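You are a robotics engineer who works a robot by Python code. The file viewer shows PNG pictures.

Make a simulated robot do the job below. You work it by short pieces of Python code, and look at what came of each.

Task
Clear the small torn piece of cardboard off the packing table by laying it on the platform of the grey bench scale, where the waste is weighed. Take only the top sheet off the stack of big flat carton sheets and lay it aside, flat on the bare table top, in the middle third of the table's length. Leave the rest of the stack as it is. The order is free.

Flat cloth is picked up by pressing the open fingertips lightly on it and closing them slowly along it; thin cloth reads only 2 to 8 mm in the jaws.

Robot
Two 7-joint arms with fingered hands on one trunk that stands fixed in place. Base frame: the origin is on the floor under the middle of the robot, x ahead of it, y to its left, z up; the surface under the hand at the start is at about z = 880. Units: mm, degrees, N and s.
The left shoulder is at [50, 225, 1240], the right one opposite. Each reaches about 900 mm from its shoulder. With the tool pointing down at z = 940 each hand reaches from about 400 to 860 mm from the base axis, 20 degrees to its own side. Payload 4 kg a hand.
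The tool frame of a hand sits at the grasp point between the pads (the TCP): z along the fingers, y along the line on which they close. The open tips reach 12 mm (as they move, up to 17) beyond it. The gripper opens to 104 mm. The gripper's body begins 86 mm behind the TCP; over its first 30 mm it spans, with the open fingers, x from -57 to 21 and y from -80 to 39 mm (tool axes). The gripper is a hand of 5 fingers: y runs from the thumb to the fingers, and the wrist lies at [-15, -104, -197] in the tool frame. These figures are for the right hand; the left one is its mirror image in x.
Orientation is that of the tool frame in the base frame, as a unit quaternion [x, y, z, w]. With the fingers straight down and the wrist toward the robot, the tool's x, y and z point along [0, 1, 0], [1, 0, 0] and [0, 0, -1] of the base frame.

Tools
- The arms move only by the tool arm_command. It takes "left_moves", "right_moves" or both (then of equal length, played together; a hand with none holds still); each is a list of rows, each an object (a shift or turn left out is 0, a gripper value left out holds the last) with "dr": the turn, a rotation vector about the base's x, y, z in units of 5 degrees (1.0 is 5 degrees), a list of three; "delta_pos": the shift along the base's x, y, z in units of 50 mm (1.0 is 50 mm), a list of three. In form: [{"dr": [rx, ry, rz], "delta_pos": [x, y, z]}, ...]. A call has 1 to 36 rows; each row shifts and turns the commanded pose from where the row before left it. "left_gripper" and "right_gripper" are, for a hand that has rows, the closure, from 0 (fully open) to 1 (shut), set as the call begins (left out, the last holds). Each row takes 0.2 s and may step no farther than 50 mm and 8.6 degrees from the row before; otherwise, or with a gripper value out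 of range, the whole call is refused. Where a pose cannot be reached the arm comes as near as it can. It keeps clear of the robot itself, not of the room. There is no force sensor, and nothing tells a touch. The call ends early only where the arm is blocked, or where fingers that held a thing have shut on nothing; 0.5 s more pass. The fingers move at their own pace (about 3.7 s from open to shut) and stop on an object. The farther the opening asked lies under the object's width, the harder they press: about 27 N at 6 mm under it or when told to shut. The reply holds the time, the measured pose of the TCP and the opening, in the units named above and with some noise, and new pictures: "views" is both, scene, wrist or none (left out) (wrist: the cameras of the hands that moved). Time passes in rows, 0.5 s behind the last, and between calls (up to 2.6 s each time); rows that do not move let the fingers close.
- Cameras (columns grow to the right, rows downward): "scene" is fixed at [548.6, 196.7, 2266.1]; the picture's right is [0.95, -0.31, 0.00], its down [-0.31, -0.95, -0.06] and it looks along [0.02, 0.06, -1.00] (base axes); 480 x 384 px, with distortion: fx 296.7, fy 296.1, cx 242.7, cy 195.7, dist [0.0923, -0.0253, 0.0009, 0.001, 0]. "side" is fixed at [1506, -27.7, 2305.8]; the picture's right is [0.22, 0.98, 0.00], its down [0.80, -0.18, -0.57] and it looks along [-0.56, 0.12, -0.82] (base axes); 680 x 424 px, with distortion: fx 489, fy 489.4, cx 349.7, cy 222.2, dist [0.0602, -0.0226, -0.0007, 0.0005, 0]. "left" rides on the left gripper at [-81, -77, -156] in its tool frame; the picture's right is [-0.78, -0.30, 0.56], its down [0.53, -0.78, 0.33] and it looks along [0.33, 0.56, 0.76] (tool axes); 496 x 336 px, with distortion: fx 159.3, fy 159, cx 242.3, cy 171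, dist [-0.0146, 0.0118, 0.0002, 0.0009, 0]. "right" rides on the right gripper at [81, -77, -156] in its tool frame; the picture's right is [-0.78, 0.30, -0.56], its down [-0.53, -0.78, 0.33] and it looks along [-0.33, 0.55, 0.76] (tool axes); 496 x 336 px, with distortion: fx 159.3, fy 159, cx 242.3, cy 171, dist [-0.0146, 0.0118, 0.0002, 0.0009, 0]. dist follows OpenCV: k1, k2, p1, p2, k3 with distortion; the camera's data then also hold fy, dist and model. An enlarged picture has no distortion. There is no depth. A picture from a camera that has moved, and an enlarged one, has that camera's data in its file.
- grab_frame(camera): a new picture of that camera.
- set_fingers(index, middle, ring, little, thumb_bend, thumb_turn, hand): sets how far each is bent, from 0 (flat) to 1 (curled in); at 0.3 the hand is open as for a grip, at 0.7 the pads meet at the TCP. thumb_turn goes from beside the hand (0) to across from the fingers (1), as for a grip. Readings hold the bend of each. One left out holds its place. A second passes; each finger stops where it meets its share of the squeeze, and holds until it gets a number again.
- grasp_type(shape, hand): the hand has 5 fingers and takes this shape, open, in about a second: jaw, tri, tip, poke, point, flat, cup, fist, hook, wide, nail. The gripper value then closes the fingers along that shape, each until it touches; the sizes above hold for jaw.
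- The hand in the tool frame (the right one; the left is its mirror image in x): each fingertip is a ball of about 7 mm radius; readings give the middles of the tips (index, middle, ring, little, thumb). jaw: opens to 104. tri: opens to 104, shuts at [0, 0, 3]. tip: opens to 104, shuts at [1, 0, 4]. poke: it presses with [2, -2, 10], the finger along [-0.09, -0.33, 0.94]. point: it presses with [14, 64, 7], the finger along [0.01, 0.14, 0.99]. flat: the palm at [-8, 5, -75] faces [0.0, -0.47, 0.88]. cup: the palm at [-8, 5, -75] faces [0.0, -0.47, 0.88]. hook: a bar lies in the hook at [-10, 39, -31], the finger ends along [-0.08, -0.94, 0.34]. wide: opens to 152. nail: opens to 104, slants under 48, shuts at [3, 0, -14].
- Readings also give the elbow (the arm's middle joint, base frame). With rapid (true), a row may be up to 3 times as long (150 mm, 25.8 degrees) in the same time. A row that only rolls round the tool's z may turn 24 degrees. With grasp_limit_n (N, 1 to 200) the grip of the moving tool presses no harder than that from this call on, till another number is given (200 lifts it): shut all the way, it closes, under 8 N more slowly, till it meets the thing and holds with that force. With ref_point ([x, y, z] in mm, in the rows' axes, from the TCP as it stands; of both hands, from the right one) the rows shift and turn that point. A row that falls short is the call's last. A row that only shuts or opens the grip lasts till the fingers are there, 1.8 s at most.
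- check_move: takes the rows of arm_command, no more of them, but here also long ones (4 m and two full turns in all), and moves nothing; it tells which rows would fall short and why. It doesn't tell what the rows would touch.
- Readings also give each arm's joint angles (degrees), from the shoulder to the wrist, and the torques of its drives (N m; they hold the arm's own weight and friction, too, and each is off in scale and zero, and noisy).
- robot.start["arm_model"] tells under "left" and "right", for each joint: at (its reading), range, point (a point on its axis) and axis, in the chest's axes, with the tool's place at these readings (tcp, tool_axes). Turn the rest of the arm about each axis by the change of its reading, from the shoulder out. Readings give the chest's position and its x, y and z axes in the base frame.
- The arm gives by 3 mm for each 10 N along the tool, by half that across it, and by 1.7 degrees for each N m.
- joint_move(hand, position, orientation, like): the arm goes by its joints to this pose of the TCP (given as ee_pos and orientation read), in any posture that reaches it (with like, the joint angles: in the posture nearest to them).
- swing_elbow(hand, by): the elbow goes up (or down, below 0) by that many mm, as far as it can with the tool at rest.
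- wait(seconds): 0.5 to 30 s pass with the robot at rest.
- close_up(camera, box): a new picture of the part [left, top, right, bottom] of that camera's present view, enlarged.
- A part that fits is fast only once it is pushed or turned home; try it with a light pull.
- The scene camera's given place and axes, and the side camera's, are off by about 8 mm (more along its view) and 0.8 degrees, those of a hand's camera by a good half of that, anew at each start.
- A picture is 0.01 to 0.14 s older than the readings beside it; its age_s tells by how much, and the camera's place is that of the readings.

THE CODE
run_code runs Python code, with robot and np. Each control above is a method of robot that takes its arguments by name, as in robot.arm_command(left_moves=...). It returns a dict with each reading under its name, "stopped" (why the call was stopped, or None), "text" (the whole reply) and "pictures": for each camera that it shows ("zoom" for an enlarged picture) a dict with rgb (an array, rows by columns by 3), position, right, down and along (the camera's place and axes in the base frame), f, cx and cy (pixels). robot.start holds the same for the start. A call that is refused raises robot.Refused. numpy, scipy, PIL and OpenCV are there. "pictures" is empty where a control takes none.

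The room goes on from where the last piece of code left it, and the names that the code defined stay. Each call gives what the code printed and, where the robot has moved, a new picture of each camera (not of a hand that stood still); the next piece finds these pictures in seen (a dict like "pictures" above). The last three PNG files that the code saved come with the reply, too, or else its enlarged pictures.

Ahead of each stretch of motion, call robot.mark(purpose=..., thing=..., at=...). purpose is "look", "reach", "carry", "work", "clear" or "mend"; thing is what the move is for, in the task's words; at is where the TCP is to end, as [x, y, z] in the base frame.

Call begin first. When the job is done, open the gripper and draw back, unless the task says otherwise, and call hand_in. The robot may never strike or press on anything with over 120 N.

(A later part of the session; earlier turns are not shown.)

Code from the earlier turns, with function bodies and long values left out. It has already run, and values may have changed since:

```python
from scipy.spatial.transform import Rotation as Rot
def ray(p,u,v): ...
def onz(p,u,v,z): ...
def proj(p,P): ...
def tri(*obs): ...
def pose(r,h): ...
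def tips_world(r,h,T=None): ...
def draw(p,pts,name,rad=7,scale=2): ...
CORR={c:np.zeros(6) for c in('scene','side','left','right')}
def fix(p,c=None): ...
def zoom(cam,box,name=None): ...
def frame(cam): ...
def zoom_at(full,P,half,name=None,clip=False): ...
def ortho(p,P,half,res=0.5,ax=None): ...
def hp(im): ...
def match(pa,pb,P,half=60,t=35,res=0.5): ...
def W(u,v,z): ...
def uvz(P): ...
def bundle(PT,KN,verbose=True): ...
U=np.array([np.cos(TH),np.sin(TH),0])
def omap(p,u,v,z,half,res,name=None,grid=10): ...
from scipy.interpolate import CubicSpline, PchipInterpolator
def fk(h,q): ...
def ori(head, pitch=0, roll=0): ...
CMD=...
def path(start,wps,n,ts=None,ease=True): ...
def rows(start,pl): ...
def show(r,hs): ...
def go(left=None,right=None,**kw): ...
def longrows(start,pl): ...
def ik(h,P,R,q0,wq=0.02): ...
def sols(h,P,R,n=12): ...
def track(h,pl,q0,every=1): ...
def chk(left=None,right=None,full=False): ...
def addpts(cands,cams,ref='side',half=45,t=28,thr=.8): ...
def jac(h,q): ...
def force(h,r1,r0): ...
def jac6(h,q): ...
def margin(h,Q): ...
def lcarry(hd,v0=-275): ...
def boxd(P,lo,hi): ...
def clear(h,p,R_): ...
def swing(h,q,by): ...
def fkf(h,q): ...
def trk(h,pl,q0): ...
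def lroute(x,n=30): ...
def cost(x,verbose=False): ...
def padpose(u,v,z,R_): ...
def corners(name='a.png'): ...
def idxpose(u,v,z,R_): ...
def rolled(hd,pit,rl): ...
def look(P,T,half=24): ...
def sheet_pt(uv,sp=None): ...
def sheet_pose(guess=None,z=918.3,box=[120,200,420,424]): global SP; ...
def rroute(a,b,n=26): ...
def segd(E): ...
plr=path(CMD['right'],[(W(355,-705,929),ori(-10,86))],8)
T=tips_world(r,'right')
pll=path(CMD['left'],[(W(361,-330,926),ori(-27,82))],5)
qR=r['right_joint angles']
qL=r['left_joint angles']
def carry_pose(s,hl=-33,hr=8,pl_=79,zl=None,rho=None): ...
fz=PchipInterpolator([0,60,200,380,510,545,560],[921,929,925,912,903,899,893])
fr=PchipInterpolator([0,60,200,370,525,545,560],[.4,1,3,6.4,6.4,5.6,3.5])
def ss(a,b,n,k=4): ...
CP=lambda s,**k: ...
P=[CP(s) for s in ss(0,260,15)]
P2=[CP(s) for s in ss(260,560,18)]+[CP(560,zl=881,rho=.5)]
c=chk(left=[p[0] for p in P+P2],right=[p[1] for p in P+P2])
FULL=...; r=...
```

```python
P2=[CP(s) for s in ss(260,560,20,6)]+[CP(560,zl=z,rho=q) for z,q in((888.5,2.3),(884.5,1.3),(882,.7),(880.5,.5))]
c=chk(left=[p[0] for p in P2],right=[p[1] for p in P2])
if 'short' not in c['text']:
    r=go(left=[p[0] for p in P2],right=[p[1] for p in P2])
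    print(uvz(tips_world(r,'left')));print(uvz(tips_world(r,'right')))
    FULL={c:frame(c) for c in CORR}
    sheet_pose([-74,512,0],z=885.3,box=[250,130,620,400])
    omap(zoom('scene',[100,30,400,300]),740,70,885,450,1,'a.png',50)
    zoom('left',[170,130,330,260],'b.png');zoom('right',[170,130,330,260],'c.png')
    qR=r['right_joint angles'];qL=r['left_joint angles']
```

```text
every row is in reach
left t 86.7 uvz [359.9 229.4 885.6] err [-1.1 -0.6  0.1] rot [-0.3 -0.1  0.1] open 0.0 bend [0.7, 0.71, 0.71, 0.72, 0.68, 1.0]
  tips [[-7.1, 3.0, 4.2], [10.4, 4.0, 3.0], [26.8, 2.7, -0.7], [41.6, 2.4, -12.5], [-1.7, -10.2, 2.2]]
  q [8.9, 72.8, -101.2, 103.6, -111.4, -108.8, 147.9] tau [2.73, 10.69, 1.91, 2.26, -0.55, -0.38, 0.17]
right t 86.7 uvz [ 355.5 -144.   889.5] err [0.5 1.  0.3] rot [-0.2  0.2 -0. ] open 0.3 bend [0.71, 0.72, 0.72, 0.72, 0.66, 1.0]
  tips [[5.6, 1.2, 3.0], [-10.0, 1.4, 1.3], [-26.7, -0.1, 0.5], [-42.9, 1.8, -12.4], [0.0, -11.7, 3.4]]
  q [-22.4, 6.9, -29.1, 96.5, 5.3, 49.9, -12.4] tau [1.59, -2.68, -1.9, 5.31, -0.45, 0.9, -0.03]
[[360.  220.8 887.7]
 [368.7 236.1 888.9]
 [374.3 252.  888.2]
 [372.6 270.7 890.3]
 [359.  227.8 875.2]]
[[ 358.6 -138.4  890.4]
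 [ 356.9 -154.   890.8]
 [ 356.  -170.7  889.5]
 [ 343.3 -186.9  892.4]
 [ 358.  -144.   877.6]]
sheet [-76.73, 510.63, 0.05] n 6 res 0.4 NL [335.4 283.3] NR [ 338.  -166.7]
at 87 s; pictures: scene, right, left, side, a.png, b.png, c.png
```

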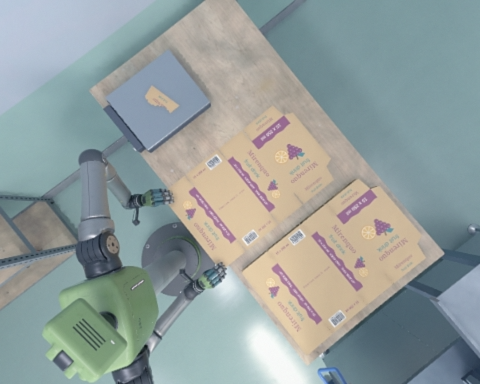

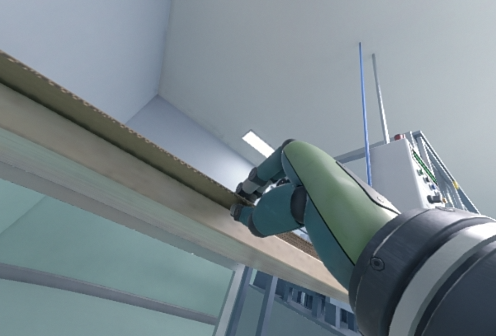

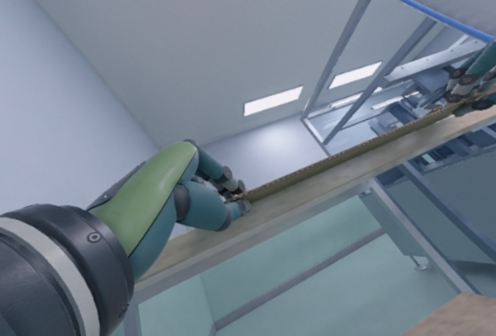

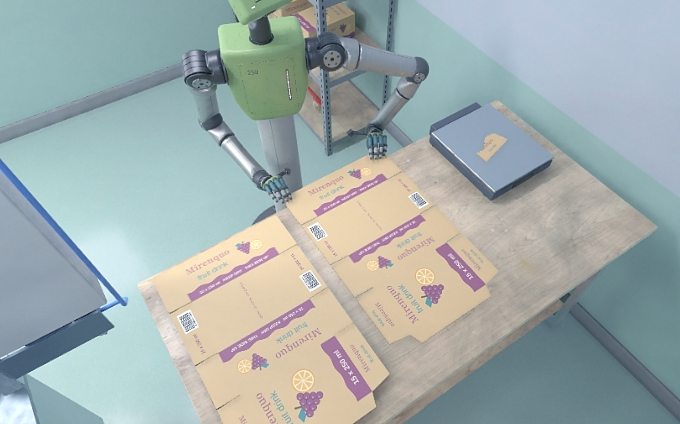

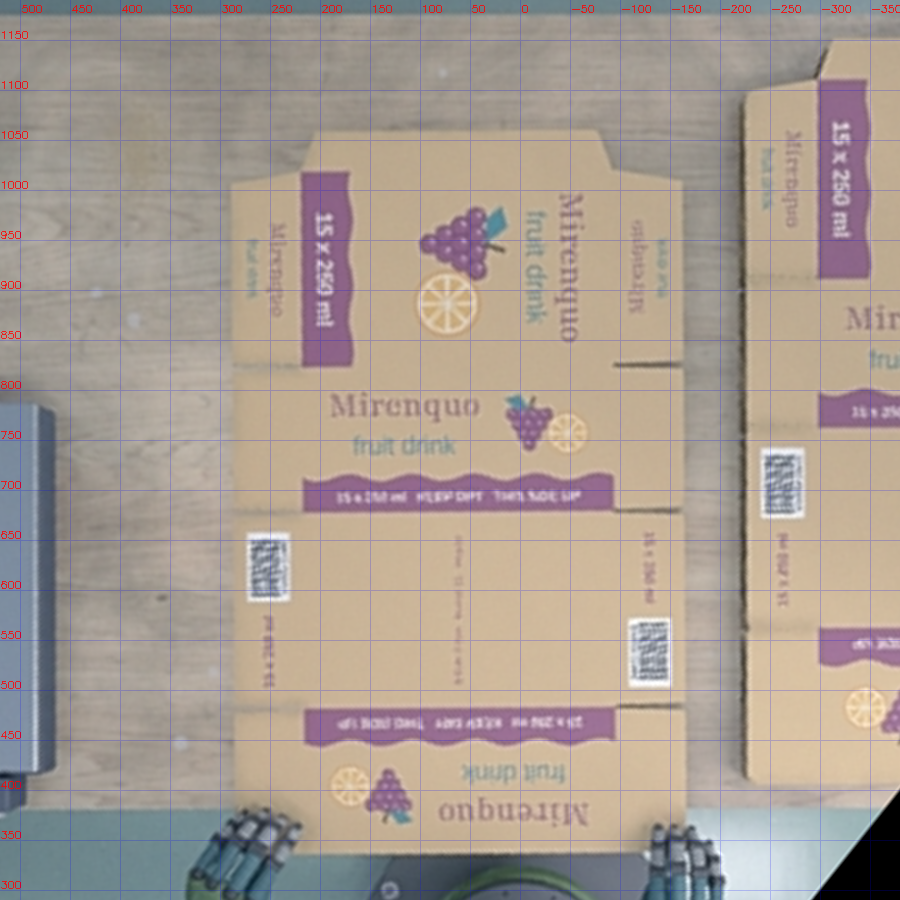

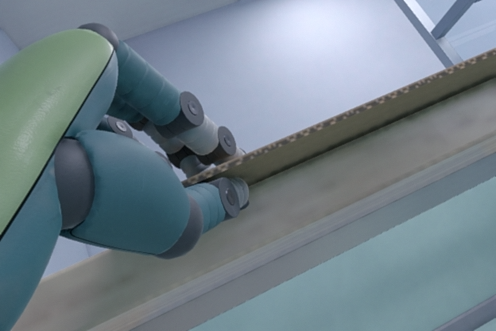

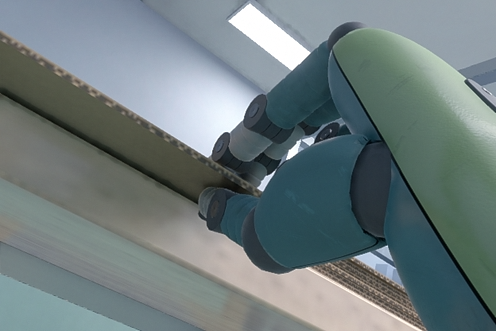

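```python
THB=np.array([0,-20.3,3.])
def thpose(u,v,z,R_): return (W(u,v,z)-R_.apply(THB),R_)
def pushpath(h,v,hd0,hd1,p0):
    st=CMD[h];z0=uvz(st[0]+st[1].apply(THB))[2]
    key=[(352,z0,0,0),(340,z0,0,.0),(328,z0+1,.1,.06),(321,z0+7,.25,.17),(320,880,.4,.3),(323,883.5,.55,.44),(329,884,.7,.58),(337,884,.85,.72),(346,884.3,1,.85),(355,884.7,1,.95),(362,885,1,1),(366,885,1,1)]
    return [st]*4+[thpose(u,v,z,ori(hd0+(hd1-hd0)*a,p0+(55-p0)*b)) for u,z,a,b in key]
pll=pushpath('left',226,-33,-25,78);plr=pushpath('right',-140,0,8,86)
QL,EL=trk('left',pll,qL);QR,ER=trk('right',plr,qR)
print(margin('left',QL).round(0),QL[-1].round(0),abs(np.diff(QL,axis=0)).max(0).round(0),segd(EL).min().round(0));print(margin('right',QR).round(0),QR[-1].round(0),abs(np.diff(QR,axis=0)).max(0).round(0),segd(ER).min().round(0))
c=chk(left=pll,right=plr)
ok='short' not in c['text'] and min(margin('left',QL).min(),margin('right',QR).min())>2 and min(segd(EL).min(),segd(ER).min())>155 and max(abs(np.diff(QL,axis=0)).max(),abs(np.diff(QR,axis=0)).max())<13
if ok:
    robot.mark(purpose='work',thing='top sheet of the stack',at=thpose(400,-140,890,ori(8,55))[0].round(0).tolist())
    rp=r=go(left=pll,right=plr,left_gripper=0.76,right_gripper=0.76)
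    print(uvz(tips_world(r,'left'))[4],uvz(tips_world(r,'right'))[4])
    FULL={c:frame(c) for c in CORR}
    sheet_pose([-40,511,0],z=885.3,box=[250,130,620,400])
    yl=zoom('left',[215,190,285,245],'a.png');yr=zoom('right',[198,190,268,245],'b.png')
```

```text
[71. 61. 43. 17. 51.  5. 24.] [  10.   86. -101.  127.  -94.  -90.  139.] [1. 2. 1. 4. 4. 3. 2.] 366.0
[ 35.  30. 118.  22. 156.  64. 159.] [-24.   9. -27. 122.   8.  -4. -11.] [2. 2. 0. 5. 1. 8. 0.] 178.0
every row is in reach
left t 91.3 uvz [374.7 224.6 903.8] err [0.4 2.5 0.5] rot [-0.1 -0.1  0.2] open 24.2 bend [0.6, 0.61, 0.6, 0.6, 0.61, 1.0]
  tips [[-5.4, 18.0, 4.1], [11.2, 18.9, 3.1], [26.6, 20.2, 0.4], [42.1, 21.9, -12.3], [0.0, -20.3, 2.9]]
  q [9.1, 85.8, -99.6, 126.4, -94.1, -90.0, 139.4] tau [2.9, 11.0, 2.52, 2.95, -0.89, -0.86, 0.12]
right t 91.3 uvz [ 375.  -138.1  903. ] err [-0.1  0.7 -0.3] rot [-0.2 -0.1 -0.1] open 24.5 bend [0.61, 0.6, 0.6, 0.61, 0.61, 1.0]
  tips [[5.6, 19.3, 4.5], [-10.5, 19.8, 4.2], [-26.7, 20.1, 1.3], [-43.5, 21.9, -11.9], [1.0, -21.3, 2.8]]
  q [-24.3, 9.3, -27.4, 121.7, 7.8, -4.0, -11.2] tau [1.3, -2.32, -0.81, 5.4, -0.06, 0.85, -0.11]
[366.3 228.5 885.5] [ 365.1 -138.5  883.9]
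sheet [-39.39, 509.31, -0.24] n 6 res 0.0 NL [373.9 283.8] NR [ 374.2 -166.2]
at 91 s; pictures: scene, right, left, side, a.png, b.png
```

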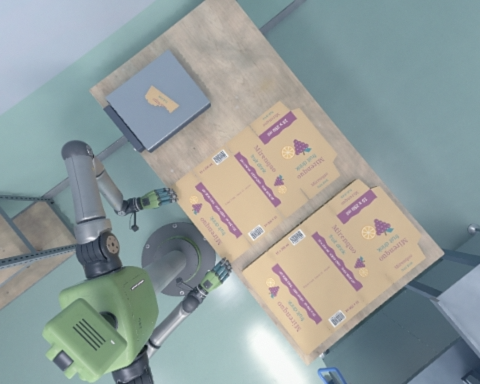

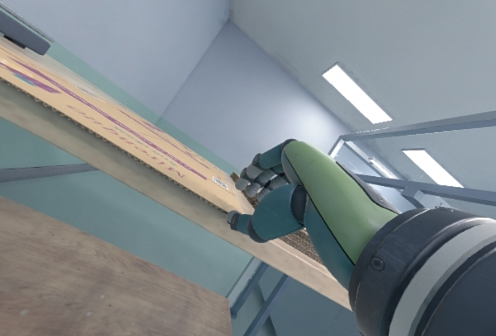

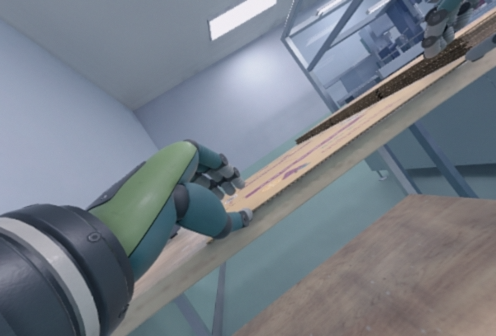

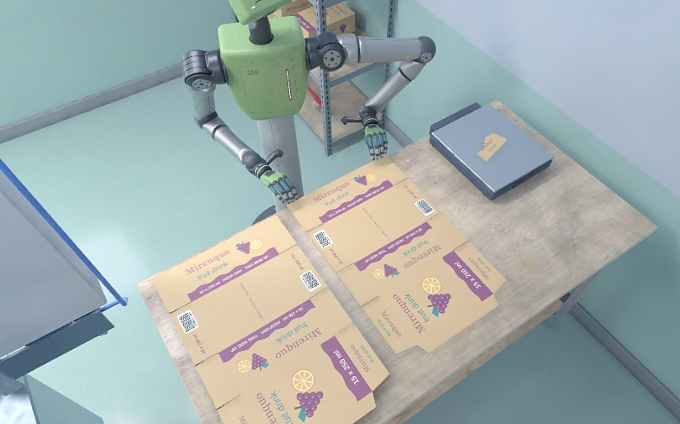

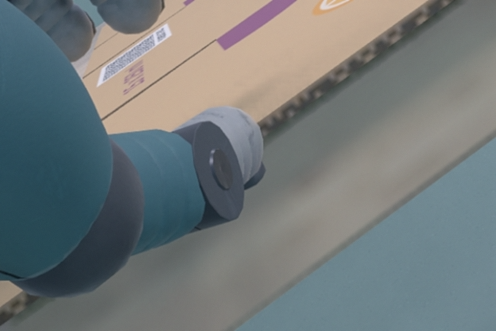

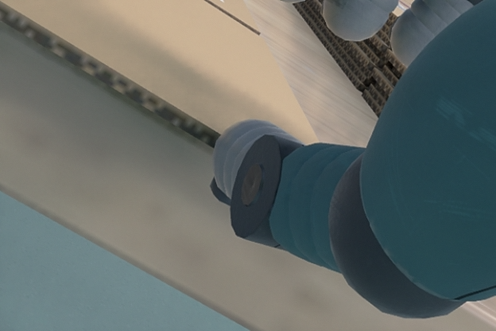

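```python
def onu(p,a,b,u):
    o,d=ray(fix(p),a,b);return uvz(o+d*(u-o@U)/(d@U))
print('L under',onu(yl,270,138,374),onu(yl,400,43,374),'top',onu(yl,262,123,374),'nail',onu(yl,259,184,367.5),onu(yl,247,190,366),'IP',onu(yl,232,221,346),'balltop',onu(yl,212,110,366))
print('R under',onu(yr,210,146,374),onu(yr,100,66,374),'top',onu(yr,219,132,374),'nail',onu(yr,216,199,367.5),onu(yr,229,206,366),'IP',onu(yr,238,237,345),'balltop',onu(yr,268,123,366))
a_=zoom('left',[232,203,262,231],'a.png');b_=zoom('right',[220,205,250,233],'b.png')
zoom_at(FULL['left'],W(366,-139,884),30,'c.png',clip=True);
```

```text
L under [374.  218.3 881.3] [374.  185.5 881.7] top [374.  217.9 884.7] nail [367.5 225.1 876.9] [366.  227.6 877.7] IP [346.  231.8 880.5] balltop [366.  224.6 894.2]
R under [ 374.  -132.6  882.4] [ 374.  -106.1  884.6] top [ 374.  -132.5  885.7] nail [ 367.5 -137.5  876.3] [ 366.  -139.9  876.9] IP [ 345.  -137.1  879.9] balltop [ 366.  -137.1  893.9]
at 91 s; pictures: a.png, b.png, c.png
```

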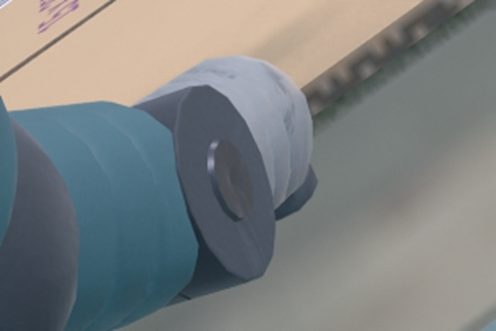

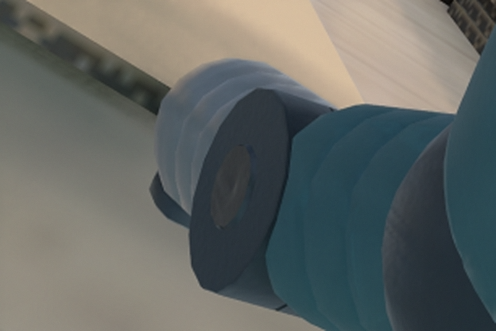

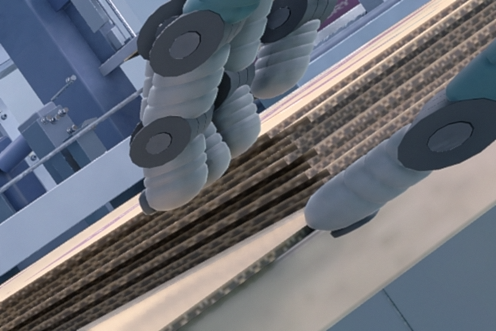

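```python
arc=[(370,0),(373,1),(375.5,2.8),(377.5,4.3),(379.5,5),(382,4.9),(384,3.6),(386,3)]
RL=ori(-25,55);RRt=ori(8,55)
r=go(left=[thpose(u,226,885+d,RL) for u,d in arc],right=[thpose(u,-140,886.1+d,RRt) for u,d in arc])
print(uvz(tips_world(r,'left'))[4],uvz(tips_world(r,'right'))[4],force('left',r,rp),force('right',r,rp))
sheet_pose([-24,510,0],z=885.3,box=[250,130,620,400])
yl=zoom('left',[215,190,285,245],'a.png');yr=zoom('right',[198,190,268,245],'b.png')
```

```text
left t 94.1 uvz [383.8 222.5 907.3] err [-10.5   0.4   1. ] rot [0.2 1.7 0.2] open 23.6 bend [0.6, 0.61, 0.6, 0.6, 0.6, 1.0]
  tips [[-5.4, 18.0, 4.1], [11.2, 18.9, 3.1], [26.6, 20.2, 0.4], [42.1, 21.9, -12.3], [-0.2, -23.1, 3.7]]
  q [10.1, 87.7, -98.4, 127.8, -91.8, -86.7, 140.7] tau [9.9, 11.84, 9.9, -0.42, 0.35, -2.58, -0.41]
right t 94.1 uvz [ 396.4 -139.1  907.3] err [ 1.3 -0.4 -0.1] rot [-0.1 -0.1  0.1] open 24.5 bend [0.61, 0.6, 0.6, 0.61, 0.61, 1.0]
  tips [[5.6, 19.3, 4.5], [-10.5, 19.8, 4.2], [-26.7, 20.1, 1.3], [-43.5, 21.9, -11.9], [-0.2, -20.0, 3.0]]
  q [-20.9, 7.7, -27.5, 119.9, 7.9, -5.9, -11.0] tau [1.03, -1.94, -1.08, 5.78, 0.0, 1.0, -0.19]
[373.9 226.7 886.6] [ 387.5 -140.6  889.2] [-24.4   2.1   1.8] [ 1.9  0.  -0.8]
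sheet [-25.76, 512.33, 1.59] n 6 res 0.0 NL [380.5 275.2] NR [ 395.2 -174.6]
at 94 s; pictures: scene, right, left, side, a.png, b.png
```

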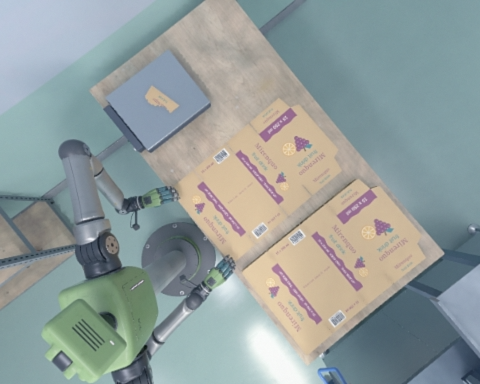

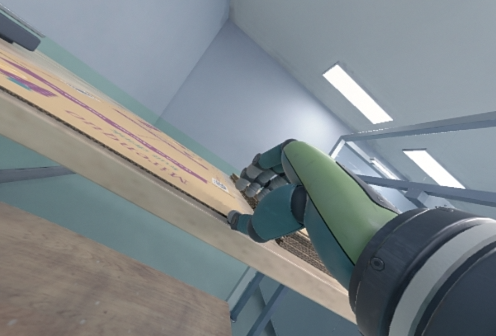

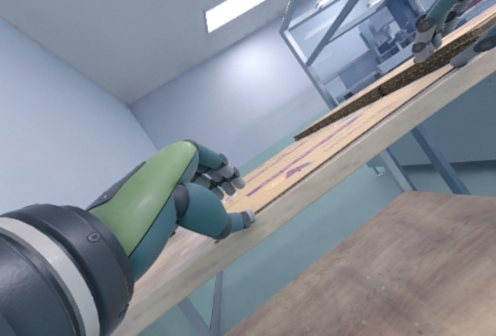

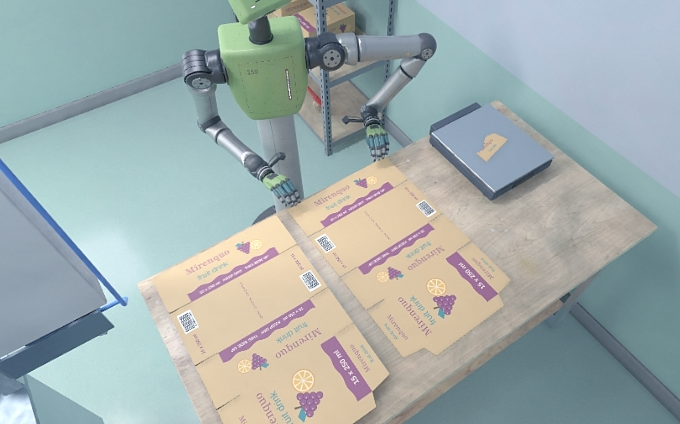

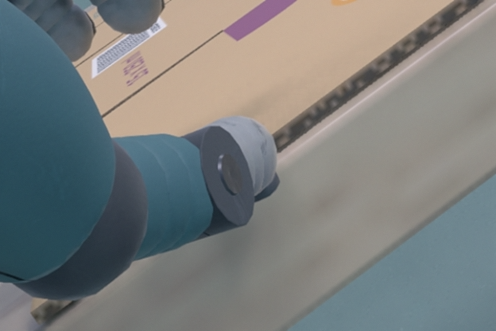

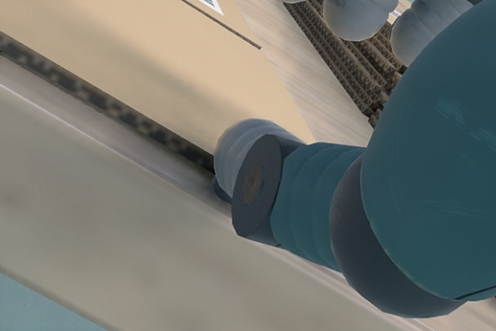

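```python
robot.mark(purpose='mend',thing='top sheet of the stack',at=thpose(382,226,890,RL)[0].round(0).tolist())
r=go(left=[thpose(u,226,z,RL) for u,z in[(378,888),(372,888.3),(371,889.7),(371.5,890.2),(374,890.2),(377,890.2),(380,890.1),(382.5,889.8)]])
print(uvz(tips_world(r,'left'))[4],force('left',r,rp))
sheet_pose(z=885.3,box=[250,130,620,400])
yl=zoom('left',[215,190,285,245],'a.png')
```

```text
left t 96.2 uvz [390.7 222.9 907.4] err [-0.1  0.8 -0.7] rot [0.  0.1 0.2] open 22.6 bend [0.6, 0.61, 0.6, 0.6, 0.62, 1.0]
  tips [[-5.4, 18.0, 4.1], [11.2, 18.9, 3.1], [26.6, 20.2, 0.4], [42.1, 21.9, -12.3], [0.1, -20.2, 3.2]]
  q [10.2, 87.2, -97.6, 126.8, -92.2, -87.3, 140.6] tau [3.48, 10.45, 2.78, 3.08, -0.8, -0.9, 0.07]
[382.6 226.7 889. ] [-1.1  0.3  0.2]
sheet [-20.52, 512.2, 0.47] n 6 res 0.0 NL [390.  282.2] NR [ 395.8 -167.7]
at 96 s; pictures: scene, left, side, a.png
```

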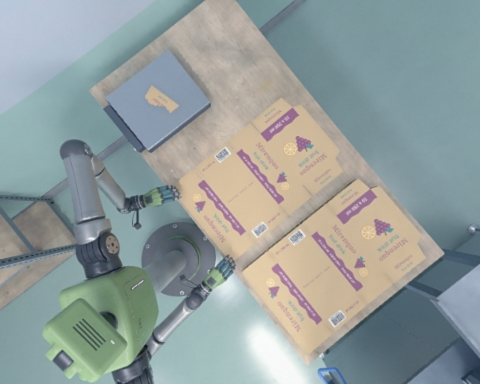

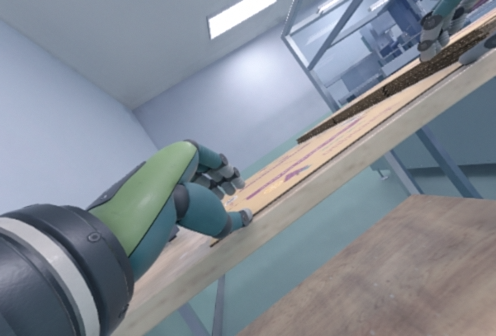

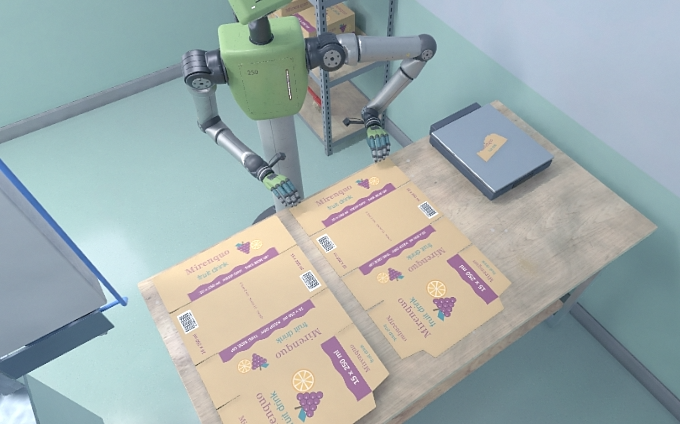

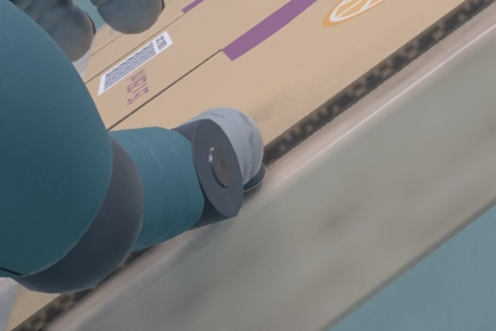

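```python
qR=r['right_joint angles'];qL=r['left_joint angles']
l1=[thpose(u,226,z,RL) for u,z in[(379,892),(373,899),(366,909)]];r1=[thpose(u,-140,z,RRt) for u,z in[(383,891.5),(377,899),(370,909)]]
l2=path(l1[-1],[(W(385,320,1035),ori(-22,50))],12);r2=path(r1[-1],[(W(385,-170,985),ori(8,53)),(W(390,-255,1055),ori(8,50))],12)
QL,EL=trk('left',l1+l2,qL);QR,ER=trk('right',r1+r2,qR)
print(margin('left',QL).round(0),QL[-1].round(0),abs(np.diff(QL,axis=0)).max(0).round(0),segd(EL).min().round(0));print(margin('right',QR).round(0),QR[-1].round(0),abs(np.diff(QR,axis=0)).max(0).round(0),segd(ER).min().round(0))
c=chk(left=l1+l2,right=r1+r2)
ok='short' not in c['text'] and min(margin('left',QL).min(),margin('right',QR).min())>4 and min(segd(EL).min(),segd(ER).min())>155 and max(abs(np.diff(QL,axis=0)).max(),abs(np.diff(QR,axis=0)).max())<13
if ok:
    robot.mark(purpose='clear',thing='top sheet of the stack',at=r2[-1][0].round(0).tolist())
    r=go(left=l1,right=r1)
    r=go(left=l2,right=r2,left_gripper=0.0,right_gripper=0.0)
    print(uvz(tips_world(r,'left'))[4],uvz(tips_world(r,'right'))[4])
    FULL={c:frame(c) for c in CORR}
    sheet_pose(z=885.3,box=[250,130,620,400])
    omap(zoom('scene',[80,0,460,380]),760,70,885,850,1.7,'a.png',100)
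    corners('b.png')
    zoom('side',[230,90,620,400],'c.png')
```

```text
[72. 26. 48.  6. 69. 26.  9.] [  6. 121. -99. 138. -95. -87. 163.] [1. 3. 1. 2. 1. 1. 3.] 375.0
[ 42.  31. 120.   2. 140.  73. 161.] [ -6.  19. -11. 142.  24. -42.  -1.] [2. 2. 2. 3. 3. 4. 1.] 202.0
every row is in reach
at 96 s; pictures: scene, side
```

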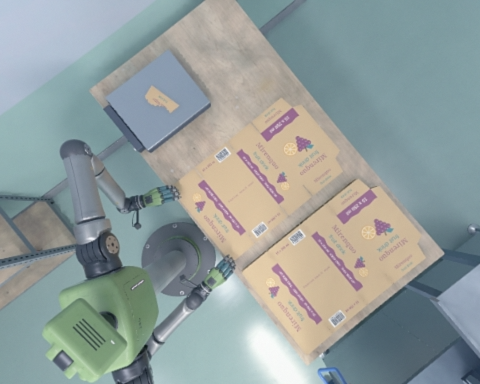

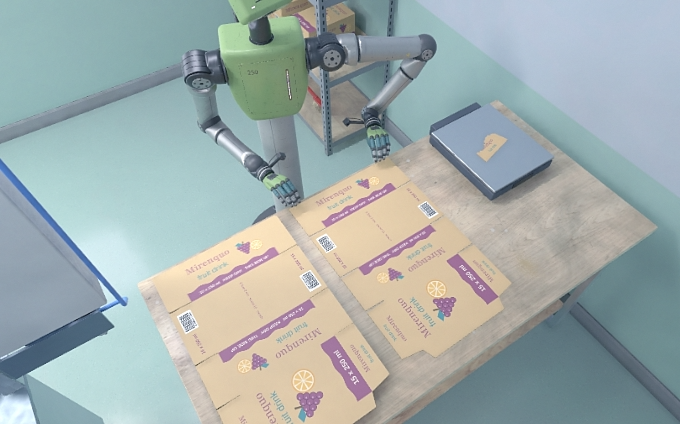

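```python
l2=path(l1[-1],[(W(392,325,1030),ori(-22,50))],12);r2=path(r1[-1],[(W(392,-178,985),ori(10,53)),(W(400,-285,1050),ori(12,50))],12)
QL,EL=trk('left',l1+l2,qL);QR,ER=trk('right',r1+r2,qR)
print(margin('left',QL).round(0),margin('right',QR).round(0))
c=chk(left=l1+l2,right=r1+r2)
ok='short' not in c['text'] and min(margin('left',QL).min(),margin('right',QR).min())>4 and min(segd(EL).min(),segd(ER).min())>155
if ok:
    robot.mark(purpose='clear',thing='top sheet of the stack',at=r2[-1][0].round(0).tolist())
    r=go(left=l1,right=r1)
    r=go(left=l2,right=r2,left_gripper=0.0,right_gripper=0.0)
    print(uvz(tips_world(r,'left'))[4],uvz(tips_world(r,'right'))[4])
    FULL={c:frame(c) for c in CORR}
    sheet_pose(z=885.3,box=[250,130,620,400])
    omap(zoom('scene',[80,0,460,380]),760,70,885,850,1.7,'a.png',100)
    corners('b.png')
    zoom('side',[230,90,620,400],'c.png')
```

```text
[73. 27. 48.  7. 70. 26.  8.] [ 42.  31. 120.   7. 129.  80. 161.]
every row is in reach
left t 97.9 uvz [375.3 222.4 926.8] err [ 1.   0.2 -0.5] rot [-0.   0.2  0.1] open 23.1 bend [0.6, 0.61, 0.6, 0.6, 0.62, 1.0]
  tips [[-5.4, 18.0, 4.1], [11.2, 18.9, 3.1], [26.6, 20.2, 0.4], [42.1, 21.9, -12.3], [0.1, -20.2, 3.2]]
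  q [8.7, 89.3, -98.7, 130.7, -94.0, -89.0, 138.7] tau [2.7, 10.31, 2.39, 2.9, -0.87, -0.83, 0.11]
right t 97.9 uvz [ 379.7 -137.4  928.3] err [0.6 1.3 1. ] rot [-0.1 -0.1  0.1] open 24.5 bend [0.61, 0.6, 0.6, 0.61, 0.61, 1.0]
  tips [[5.6, 19.3, 4.5], [-10.5, 19.8, 4.2], [-26.7, 20.1, 1.3], [-43.5, 21.9, -11.9], [-0.2, -20.0, 3.0]]
  q [-23.7, 8.2, -27.2, 125.3, 7.4, -8.5, -11.2] tau [0.67, -2.82, -1.58, 5.41, -0.12, 0.91, -0.14]
left t 100.8 uvz [ 392.6  325.6 1029.9] err [ 0.6  0.6 -0.1] rot [-0.3 -0.  -0.1] open 101.9 bend [0.31, 0.3, 0.3, 0.31, 0.3, 0.97]
  tips [[-5.5, 58.0, 3.2], [10.9, 59.3, 4.3], [28.1, 59.7, -0.1], [42.8, 57.1, -18.8], [0.1, -60.0, 2.0]]
  q [9.5, 120.7, -99.9, 136.5, -94.8, -84.6, 164.2] tau [1.56, 11.15, 2.2, 0.36, -0.38, -1.2, 0.1]
right t 100.8 uvz [ 400.1 -285.6 1050.8] err [ 0.1 -0.6  0.8] rot [-0.3  0.1 -0.1] open 97.0 bend [0.3, 0.31, 0.3, 0.31, 0.35, 0.97]
  tips [[6.2, 58.0, 2.0], [-11.2, 58.3, 4.6], [-27.2, 60.3, -0.6], [-42.4, 56.6, -19.5], [-0.2, -59.3, 0.8]]
  q [-3.2, 31.0, -9.0, 136.6, 35.5, -35.1, 0.3] tau [4.77, 6.22, 3.31, 4.5, -0.04, 1.05, -0.05]
[358.3 339.4 982.6] [ 363.4 -293.7 1005. ]
sheet [-20.52, 512.2, 0.47] n 6 res 0.0 NL [390.  282.2] NR [ 395.8 -167.7]
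at 103 s; pictures: scene, right, left, side, a.png, b.png, c.png
```

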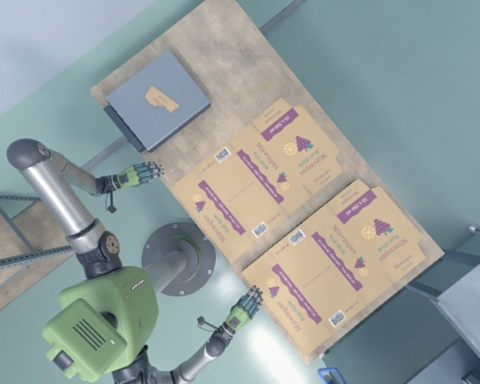

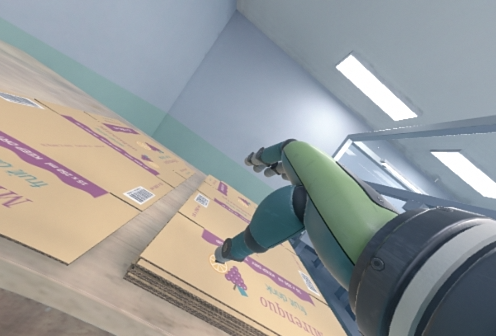

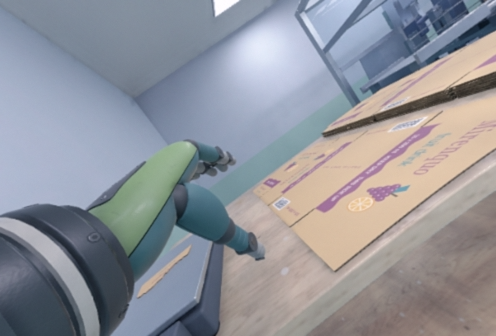

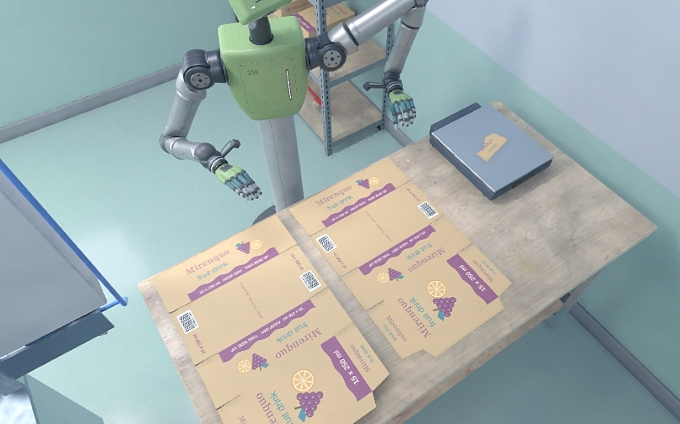

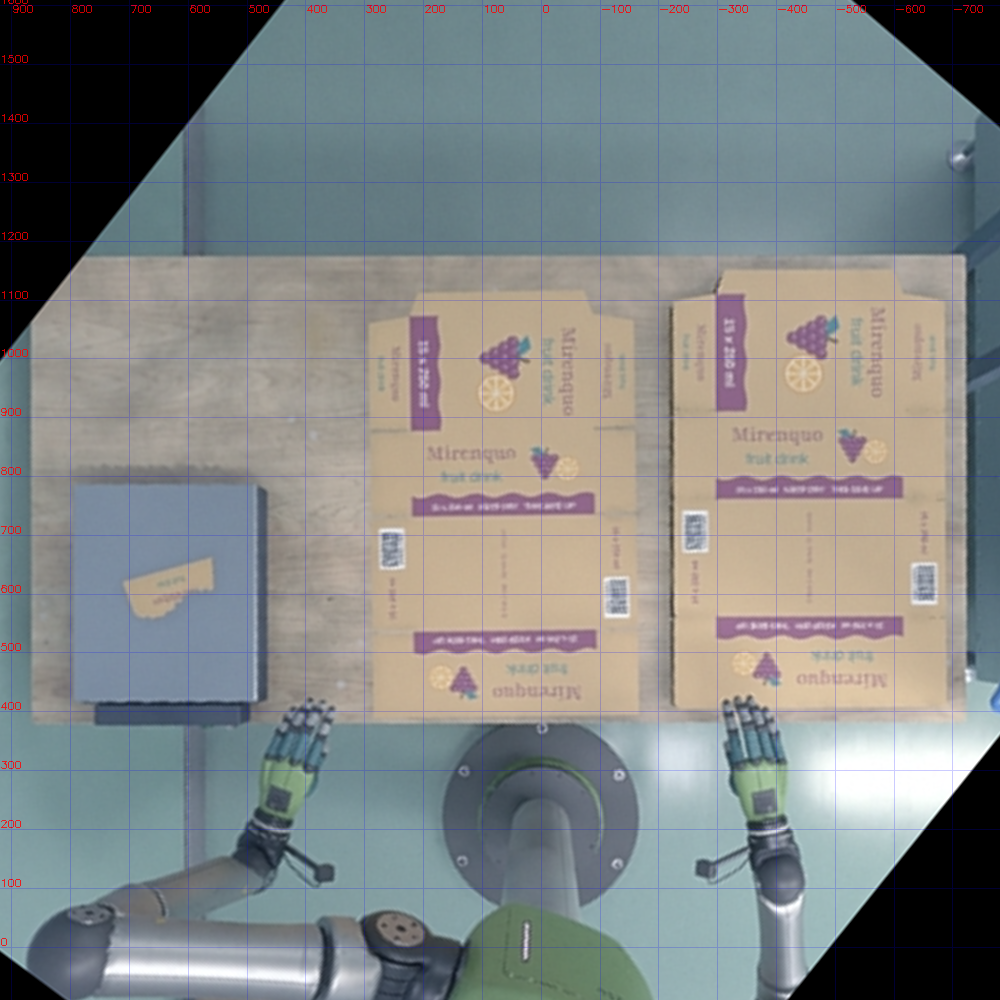

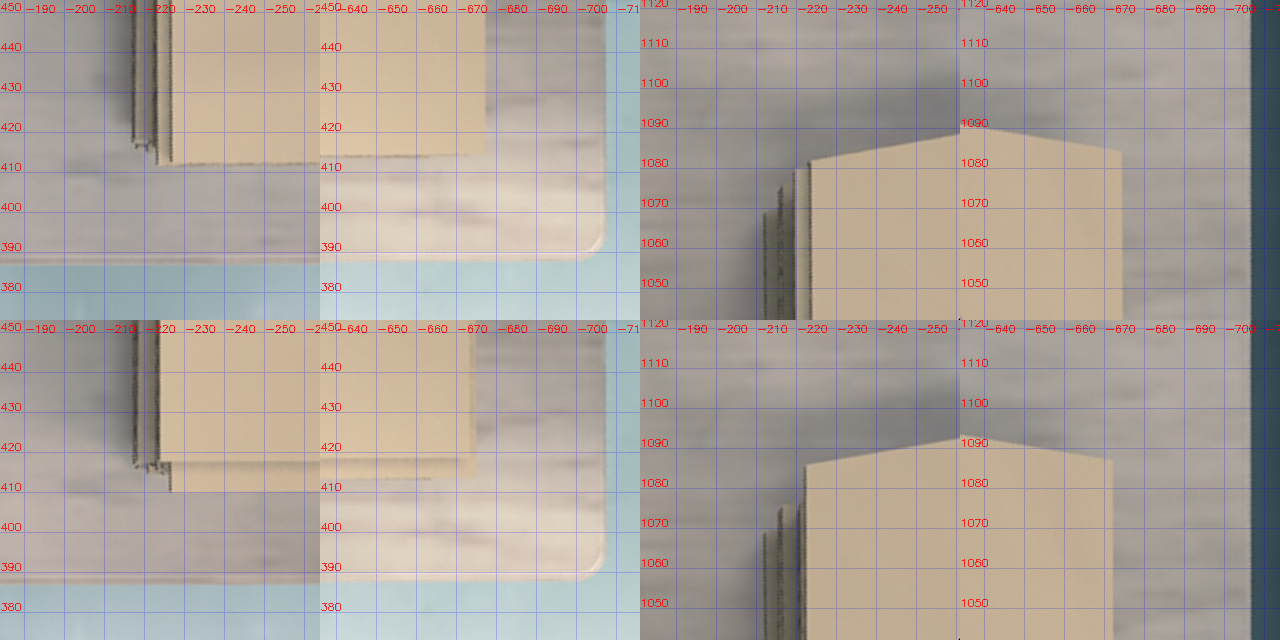

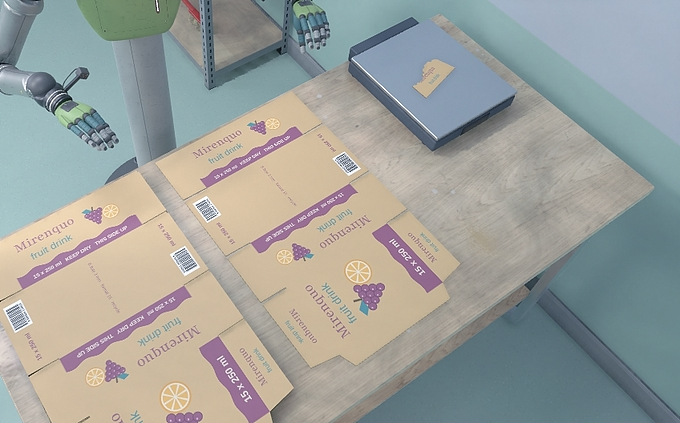

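Request:
hand_in()

```text
Handed in.
```

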